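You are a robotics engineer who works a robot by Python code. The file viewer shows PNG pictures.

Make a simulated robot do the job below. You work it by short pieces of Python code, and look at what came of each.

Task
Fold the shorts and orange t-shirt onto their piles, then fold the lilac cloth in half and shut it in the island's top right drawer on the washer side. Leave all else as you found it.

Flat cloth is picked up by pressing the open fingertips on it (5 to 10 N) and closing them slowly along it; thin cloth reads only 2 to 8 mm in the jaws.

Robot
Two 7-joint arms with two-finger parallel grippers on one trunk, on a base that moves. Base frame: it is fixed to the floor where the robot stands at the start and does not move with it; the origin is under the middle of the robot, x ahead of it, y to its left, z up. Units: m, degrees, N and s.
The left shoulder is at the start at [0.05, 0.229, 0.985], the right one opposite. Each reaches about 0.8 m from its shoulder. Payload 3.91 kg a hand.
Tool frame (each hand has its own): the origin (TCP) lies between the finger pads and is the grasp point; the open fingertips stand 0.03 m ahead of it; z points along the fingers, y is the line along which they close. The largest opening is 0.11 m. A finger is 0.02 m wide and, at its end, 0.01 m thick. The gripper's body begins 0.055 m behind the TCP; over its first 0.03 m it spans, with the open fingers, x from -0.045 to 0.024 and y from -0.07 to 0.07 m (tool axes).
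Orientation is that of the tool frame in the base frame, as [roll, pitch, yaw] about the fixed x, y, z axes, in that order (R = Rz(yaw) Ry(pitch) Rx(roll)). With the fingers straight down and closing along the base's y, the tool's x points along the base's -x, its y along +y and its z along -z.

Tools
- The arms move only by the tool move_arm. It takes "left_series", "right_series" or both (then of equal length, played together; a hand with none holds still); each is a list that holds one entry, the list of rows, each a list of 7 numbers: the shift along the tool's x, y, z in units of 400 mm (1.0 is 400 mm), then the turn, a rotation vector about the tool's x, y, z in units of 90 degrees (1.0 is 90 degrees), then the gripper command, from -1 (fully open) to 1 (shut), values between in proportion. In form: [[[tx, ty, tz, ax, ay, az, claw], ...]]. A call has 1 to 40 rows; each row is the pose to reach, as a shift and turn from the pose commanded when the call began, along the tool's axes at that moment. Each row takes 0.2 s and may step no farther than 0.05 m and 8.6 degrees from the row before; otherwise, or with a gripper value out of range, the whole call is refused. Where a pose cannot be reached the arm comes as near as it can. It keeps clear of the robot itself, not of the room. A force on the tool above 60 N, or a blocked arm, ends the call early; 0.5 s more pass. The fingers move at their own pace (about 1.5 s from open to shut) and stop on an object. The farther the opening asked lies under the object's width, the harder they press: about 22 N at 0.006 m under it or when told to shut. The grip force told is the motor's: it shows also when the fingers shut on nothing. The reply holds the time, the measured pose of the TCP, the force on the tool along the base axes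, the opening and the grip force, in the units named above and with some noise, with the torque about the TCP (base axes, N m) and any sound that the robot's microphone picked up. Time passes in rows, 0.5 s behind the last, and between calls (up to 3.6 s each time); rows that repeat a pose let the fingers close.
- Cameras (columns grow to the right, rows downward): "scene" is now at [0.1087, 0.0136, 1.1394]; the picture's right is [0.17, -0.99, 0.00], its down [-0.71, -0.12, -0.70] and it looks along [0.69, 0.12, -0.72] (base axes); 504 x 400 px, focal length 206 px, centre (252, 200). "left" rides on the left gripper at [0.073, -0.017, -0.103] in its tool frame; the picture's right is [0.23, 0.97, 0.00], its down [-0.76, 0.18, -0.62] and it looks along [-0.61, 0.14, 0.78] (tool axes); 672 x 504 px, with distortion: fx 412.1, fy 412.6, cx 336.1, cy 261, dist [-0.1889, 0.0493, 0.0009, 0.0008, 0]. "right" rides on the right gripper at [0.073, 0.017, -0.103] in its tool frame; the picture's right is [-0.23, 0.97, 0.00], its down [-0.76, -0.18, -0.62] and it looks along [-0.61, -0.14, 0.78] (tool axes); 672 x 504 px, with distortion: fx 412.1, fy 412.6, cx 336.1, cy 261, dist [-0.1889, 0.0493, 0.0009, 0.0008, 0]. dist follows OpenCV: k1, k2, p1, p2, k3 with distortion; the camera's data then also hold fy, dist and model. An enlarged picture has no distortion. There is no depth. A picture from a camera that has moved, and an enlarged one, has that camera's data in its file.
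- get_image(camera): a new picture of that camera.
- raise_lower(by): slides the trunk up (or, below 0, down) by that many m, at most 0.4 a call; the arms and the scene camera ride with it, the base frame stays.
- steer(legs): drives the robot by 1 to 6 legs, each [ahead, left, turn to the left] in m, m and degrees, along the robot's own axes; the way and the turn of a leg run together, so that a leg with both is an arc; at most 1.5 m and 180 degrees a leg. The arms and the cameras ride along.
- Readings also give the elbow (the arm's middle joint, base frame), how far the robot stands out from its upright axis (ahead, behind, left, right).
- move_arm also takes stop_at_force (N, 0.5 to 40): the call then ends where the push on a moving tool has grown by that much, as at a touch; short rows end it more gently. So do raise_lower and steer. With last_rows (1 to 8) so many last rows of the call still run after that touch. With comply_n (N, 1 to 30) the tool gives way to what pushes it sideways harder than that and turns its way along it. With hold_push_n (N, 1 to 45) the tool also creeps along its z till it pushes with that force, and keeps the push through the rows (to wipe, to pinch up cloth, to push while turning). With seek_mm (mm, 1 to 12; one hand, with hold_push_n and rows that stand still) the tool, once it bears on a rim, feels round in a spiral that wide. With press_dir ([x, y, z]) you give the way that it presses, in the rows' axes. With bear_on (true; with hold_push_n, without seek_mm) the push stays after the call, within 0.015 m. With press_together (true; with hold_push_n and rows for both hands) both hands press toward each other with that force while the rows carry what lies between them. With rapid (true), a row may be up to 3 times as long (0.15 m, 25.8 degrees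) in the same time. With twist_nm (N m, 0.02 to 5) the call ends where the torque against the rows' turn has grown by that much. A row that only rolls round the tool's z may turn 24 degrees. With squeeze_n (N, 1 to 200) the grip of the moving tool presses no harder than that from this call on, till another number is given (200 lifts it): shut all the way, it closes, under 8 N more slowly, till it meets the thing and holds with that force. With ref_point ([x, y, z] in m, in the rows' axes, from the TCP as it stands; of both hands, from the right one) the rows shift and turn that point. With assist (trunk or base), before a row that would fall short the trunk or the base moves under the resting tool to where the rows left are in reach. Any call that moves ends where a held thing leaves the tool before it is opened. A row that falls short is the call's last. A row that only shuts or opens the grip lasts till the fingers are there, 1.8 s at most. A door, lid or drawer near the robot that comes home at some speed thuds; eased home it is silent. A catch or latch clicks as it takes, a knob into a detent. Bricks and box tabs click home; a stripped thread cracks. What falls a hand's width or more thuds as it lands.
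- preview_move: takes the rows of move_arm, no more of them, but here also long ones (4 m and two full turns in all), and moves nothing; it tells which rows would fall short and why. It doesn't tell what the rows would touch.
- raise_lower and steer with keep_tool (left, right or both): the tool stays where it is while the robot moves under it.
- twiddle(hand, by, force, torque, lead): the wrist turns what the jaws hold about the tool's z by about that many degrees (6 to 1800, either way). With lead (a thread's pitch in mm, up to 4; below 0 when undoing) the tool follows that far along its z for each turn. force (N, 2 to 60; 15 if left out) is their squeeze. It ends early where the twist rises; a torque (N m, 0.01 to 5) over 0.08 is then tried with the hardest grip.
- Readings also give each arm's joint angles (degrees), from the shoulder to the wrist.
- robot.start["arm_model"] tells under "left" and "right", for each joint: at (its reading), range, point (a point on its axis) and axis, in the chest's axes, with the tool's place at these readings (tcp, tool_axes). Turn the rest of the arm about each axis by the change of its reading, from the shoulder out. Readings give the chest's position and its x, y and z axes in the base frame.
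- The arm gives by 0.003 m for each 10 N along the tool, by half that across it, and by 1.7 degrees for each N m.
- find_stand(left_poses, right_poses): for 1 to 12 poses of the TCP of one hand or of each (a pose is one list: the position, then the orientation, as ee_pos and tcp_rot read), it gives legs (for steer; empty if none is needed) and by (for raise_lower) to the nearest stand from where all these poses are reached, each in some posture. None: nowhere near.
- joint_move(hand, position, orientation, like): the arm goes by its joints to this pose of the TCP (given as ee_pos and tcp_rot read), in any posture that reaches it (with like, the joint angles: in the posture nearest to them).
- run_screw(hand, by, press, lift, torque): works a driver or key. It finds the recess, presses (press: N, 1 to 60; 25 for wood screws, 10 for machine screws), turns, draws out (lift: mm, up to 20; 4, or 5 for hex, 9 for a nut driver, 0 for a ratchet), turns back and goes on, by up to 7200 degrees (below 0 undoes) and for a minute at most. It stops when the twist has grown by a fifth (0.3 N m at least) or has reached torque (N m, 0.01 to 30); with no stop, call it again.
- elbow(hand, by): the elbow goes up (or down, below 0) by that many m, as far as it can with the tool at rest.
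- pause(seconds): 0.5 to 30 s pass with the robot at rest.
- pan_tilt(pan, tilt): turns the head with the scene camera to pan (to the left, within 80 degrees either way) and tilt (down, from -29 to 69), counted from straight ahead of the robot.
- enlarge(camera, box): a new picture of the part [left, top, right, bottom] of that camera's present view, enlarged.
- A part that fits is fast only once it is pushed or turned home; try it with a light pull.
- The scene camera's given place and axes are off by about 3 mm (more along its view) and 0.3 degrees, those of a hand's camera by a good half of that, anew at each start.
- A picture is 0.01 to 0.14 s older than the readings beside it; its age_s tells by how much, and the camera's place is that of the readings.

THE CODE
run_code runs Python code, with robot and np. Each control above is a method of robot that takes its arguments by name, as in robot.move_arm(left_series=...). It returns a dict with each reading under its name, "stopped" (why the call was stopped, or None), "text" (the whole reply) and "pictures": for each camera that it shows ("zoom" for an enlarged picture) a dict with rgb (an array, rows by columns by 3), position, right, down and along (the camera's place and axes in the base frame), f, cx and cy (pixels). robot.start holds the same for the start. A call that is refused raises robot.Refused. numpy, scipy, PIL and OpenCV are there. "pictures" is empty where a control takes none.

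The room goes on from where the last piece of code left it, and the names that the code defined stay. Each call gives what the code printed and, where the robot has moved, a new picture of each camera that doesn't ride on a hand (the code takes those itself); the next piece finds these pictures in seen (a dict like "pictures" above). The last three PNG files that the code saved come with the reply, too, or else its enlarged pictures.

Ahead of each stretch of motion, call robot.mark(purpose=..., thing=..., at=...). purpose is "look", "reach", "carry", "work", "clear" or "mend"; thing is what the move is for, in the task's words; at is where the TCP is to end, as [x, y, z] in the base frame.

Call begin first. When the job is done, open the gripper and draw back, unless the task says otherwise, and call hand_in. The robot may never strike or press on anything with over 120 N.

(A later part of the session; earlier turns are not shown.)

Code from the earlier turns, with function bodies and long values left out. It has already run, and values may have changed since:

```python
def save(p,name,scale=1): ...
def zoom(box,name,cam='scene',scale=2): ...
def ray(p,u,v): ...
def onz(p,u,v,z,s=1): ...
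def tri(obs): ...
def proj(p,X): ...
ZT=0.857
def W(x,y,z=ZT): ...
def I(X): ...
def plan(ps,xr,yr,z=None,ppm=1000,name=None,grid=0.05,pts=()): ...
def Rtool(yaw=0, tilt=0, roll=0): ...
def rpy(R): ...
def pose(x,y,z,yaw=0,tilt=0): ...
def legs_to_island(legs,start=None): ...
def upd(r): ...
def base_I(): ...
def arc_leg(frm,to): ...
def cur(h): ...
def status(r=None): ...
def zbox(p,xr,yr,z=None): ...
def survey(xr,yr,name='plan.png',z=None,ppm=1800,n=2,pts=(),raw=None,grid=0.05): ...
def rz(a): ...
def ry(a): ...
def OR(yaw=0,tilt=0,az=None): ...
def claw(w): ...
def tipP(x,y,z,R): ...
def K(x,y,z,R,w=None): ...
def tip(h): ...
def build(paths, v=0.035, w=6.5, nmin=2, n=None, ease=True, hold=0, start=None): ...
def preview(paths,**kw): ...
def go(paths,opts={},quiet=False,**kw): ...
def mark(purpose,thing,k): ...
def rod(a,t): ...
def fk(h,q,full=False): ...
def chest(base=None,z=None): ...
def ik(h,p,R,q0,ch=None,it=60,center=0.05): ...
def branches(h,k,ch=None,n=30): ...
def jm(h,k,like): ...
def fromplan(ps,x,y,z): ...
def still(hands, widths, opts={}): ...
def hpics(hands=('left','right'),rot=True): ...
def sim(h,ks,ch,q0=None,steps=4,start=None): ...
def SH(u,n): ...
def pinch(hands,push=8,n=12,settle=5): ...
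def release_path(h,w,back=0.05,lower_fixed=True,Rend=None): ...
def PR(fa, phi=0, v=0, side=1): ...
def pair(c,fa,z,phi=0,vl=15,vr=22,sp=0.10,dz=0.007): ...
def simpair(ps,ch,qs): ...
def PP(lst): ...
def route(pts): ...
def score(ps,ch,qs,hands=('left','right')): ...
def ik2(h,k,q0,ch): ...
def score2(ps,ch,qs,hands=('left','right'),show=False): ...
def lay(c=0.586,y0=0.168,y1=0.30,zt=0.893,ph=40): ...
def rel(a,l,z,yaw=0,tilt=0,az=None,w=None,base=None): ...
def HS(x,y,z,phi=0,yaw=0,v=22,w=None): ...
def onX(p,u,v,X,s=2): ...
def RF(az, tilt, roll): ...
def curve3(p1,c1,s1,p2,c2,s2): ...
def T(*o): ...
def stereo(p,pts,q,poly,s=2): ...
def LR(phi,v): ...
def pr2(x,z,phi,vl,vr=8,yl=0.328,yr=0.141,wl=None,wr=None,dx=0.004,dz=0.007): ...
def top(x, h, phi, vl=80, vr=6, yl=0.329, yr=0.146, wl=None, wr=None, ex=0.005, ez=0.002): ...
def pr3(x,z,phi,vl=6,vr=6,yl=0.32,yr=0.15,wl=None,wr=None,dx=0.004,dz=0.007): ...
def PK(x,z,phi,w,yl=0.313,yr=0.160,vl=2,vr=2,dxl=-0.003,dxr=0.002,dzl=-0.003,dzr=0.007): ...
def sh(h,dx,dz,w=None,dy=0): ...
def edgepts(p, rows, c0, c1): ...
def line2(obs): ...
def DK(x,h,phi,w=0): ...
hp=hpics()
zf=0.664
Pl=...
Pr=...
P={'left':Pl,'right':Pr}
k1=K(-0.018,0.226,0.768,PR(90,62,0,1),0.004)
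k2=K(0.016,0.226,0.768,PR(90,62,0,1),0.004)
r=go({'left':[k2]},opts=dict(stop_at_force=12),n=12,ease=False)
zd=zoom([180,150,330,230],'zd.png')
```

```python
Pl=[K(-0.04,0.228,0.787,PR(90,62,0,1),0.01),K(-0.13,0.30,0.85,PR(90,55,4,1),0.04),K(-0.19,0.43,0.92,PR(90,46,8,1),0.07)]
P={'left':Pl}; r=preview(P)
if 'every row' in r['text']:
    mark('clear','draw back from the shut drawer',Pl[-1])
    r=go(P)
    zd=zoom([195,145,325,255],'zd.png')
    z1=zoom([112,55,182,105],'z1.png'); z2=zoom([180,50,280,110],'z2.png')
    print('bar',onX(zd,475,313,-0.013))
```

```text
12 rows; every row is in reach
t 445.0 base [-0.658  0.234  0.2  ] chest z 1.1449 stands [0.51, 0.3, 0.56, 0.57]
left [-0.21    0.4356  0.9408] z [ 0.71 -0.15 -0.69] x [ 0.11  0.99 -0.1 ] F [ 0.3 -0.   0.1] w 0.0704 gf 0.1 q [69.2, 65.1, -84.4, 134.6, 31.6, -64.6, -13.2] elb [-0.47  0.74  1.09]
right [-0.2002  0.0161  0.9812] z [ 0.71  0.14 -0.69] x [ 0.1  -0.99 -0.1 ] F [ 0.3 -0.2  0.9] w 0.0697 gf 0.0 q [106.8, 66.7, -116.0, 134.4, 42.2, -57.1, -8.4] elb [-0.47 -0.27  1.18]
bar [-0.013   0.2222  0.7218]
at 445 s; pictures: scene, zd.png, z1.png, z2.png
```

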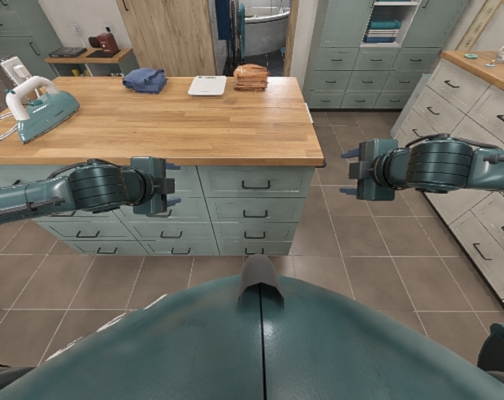

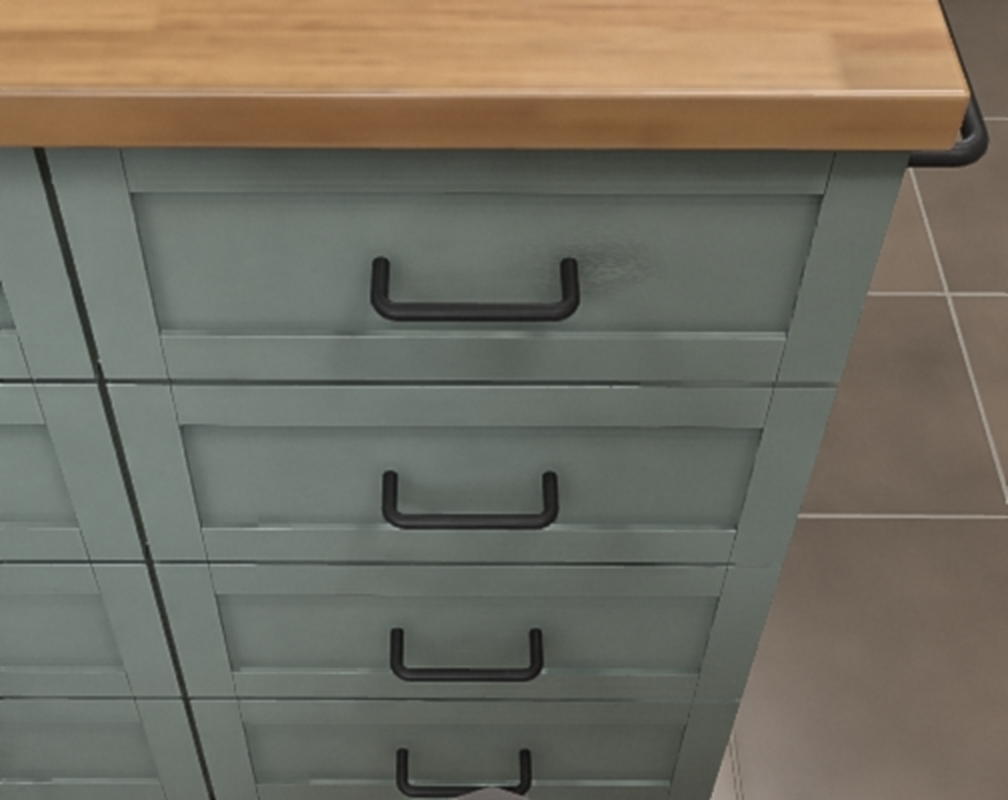

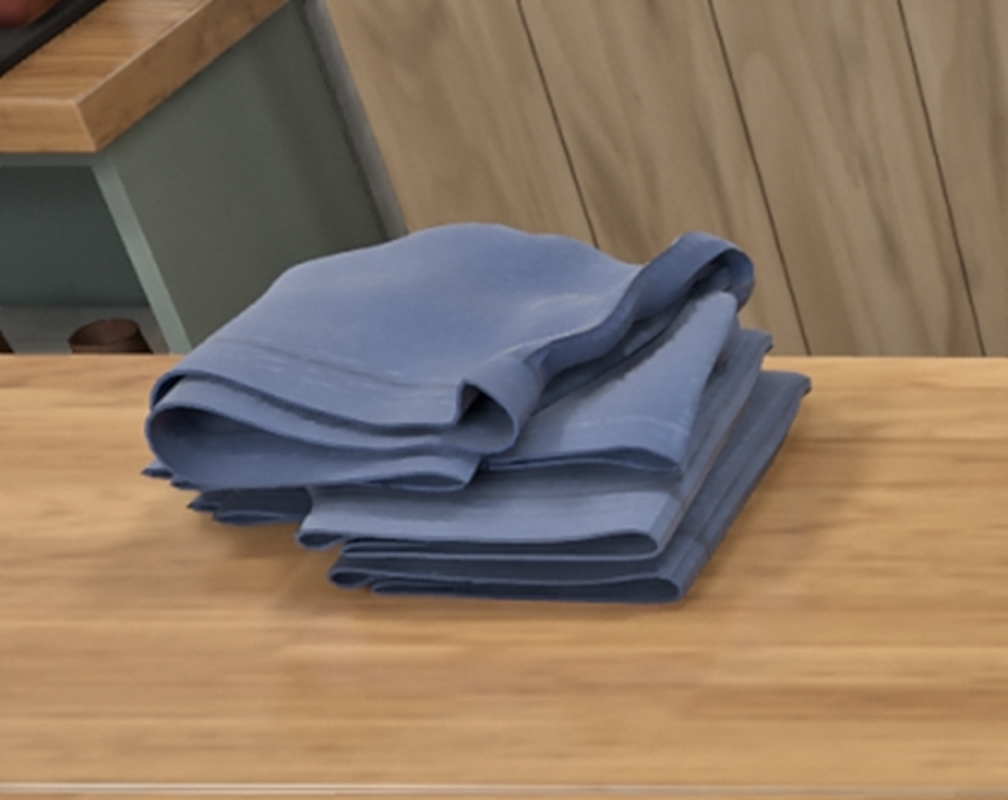

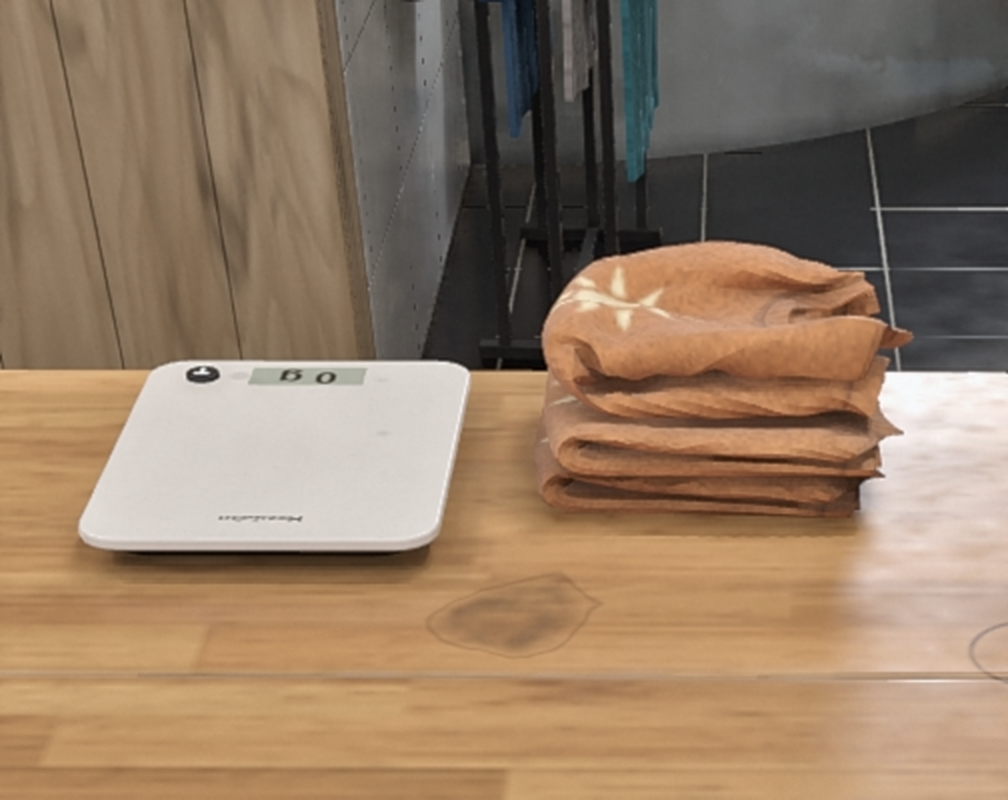

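```python
ps=survey((0.42,0.80),(0.60,1.0),name='plan.png',z=ZT+0.05,ppm=2400,n=1,grid=0.05)
save(robot.start['pictures']['scene'],'start.png',2)
save(robot.get_image(camera='scene')['pictures']['scene'],'now.png',2)
```

```text
at 445 s; pictures: plan.png, start.png, now.png
```

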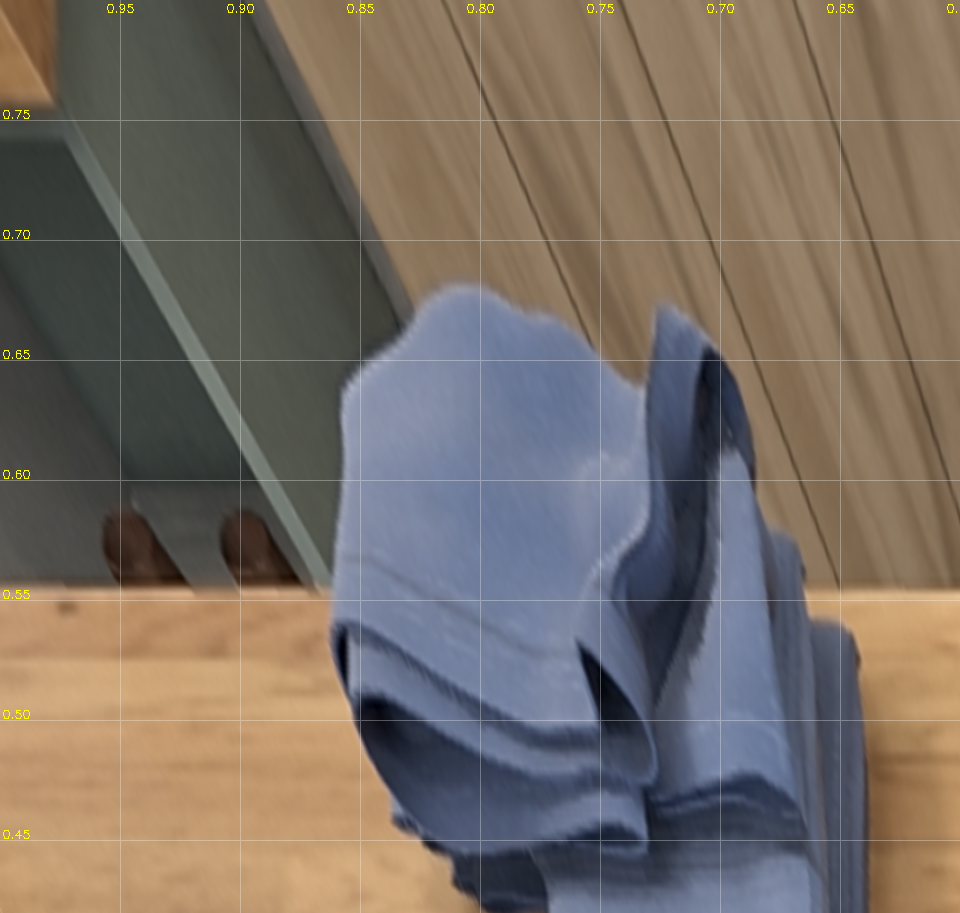

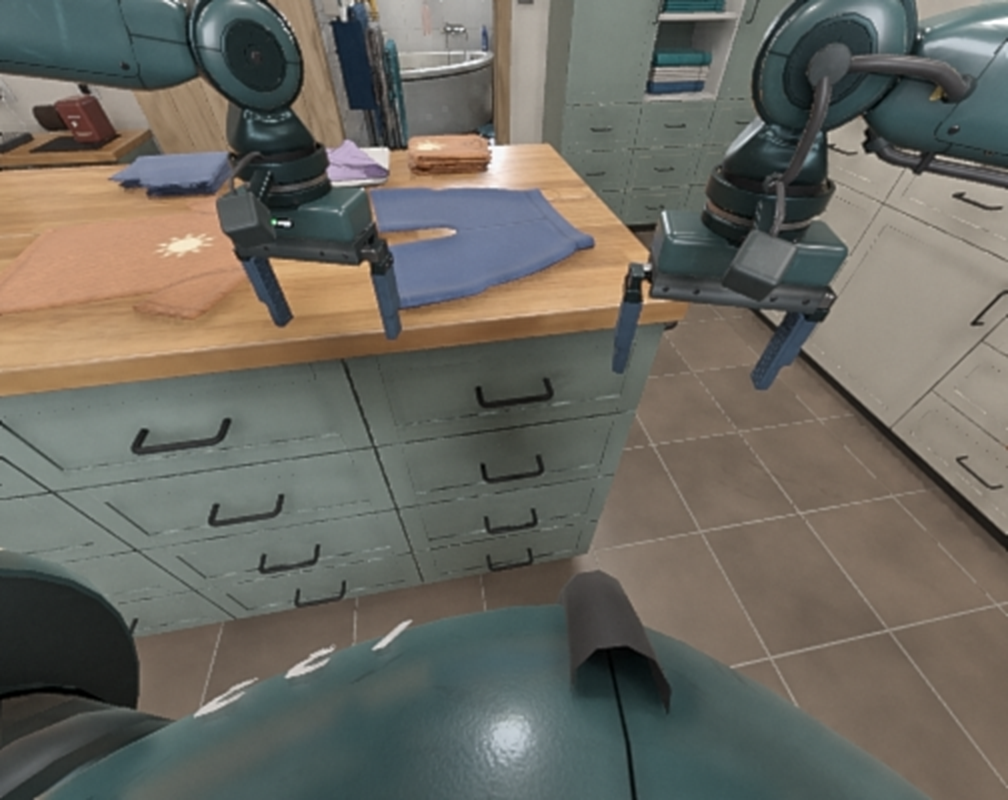

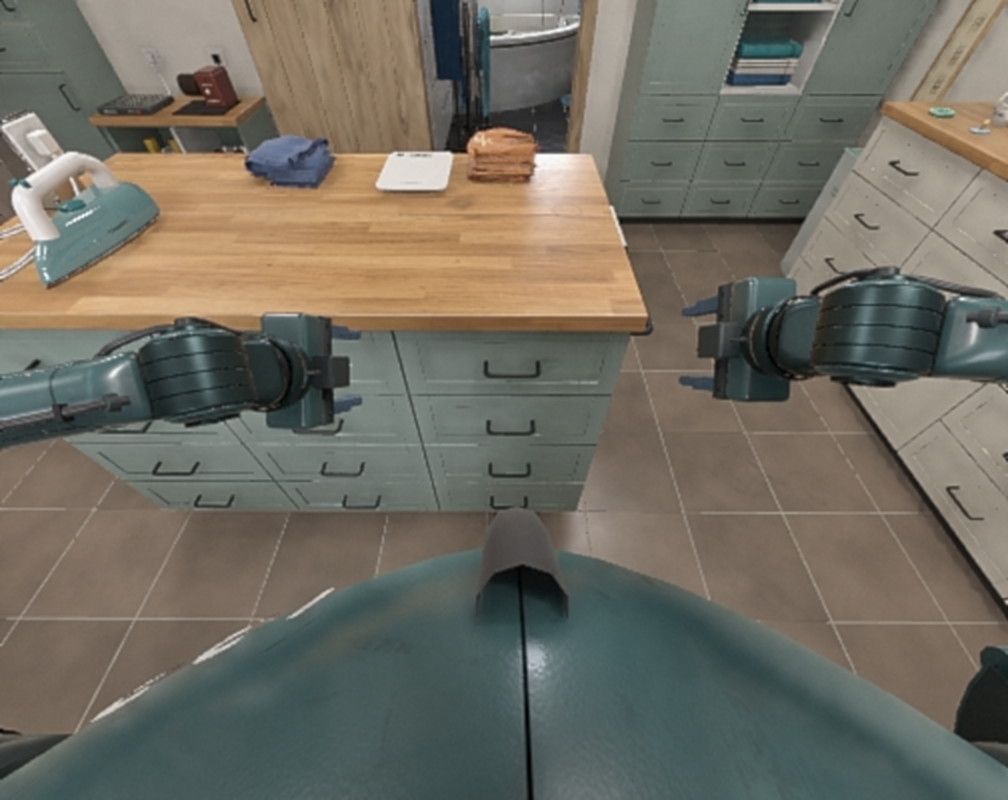

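Request:
hand_in()

```text
Handed in.
```

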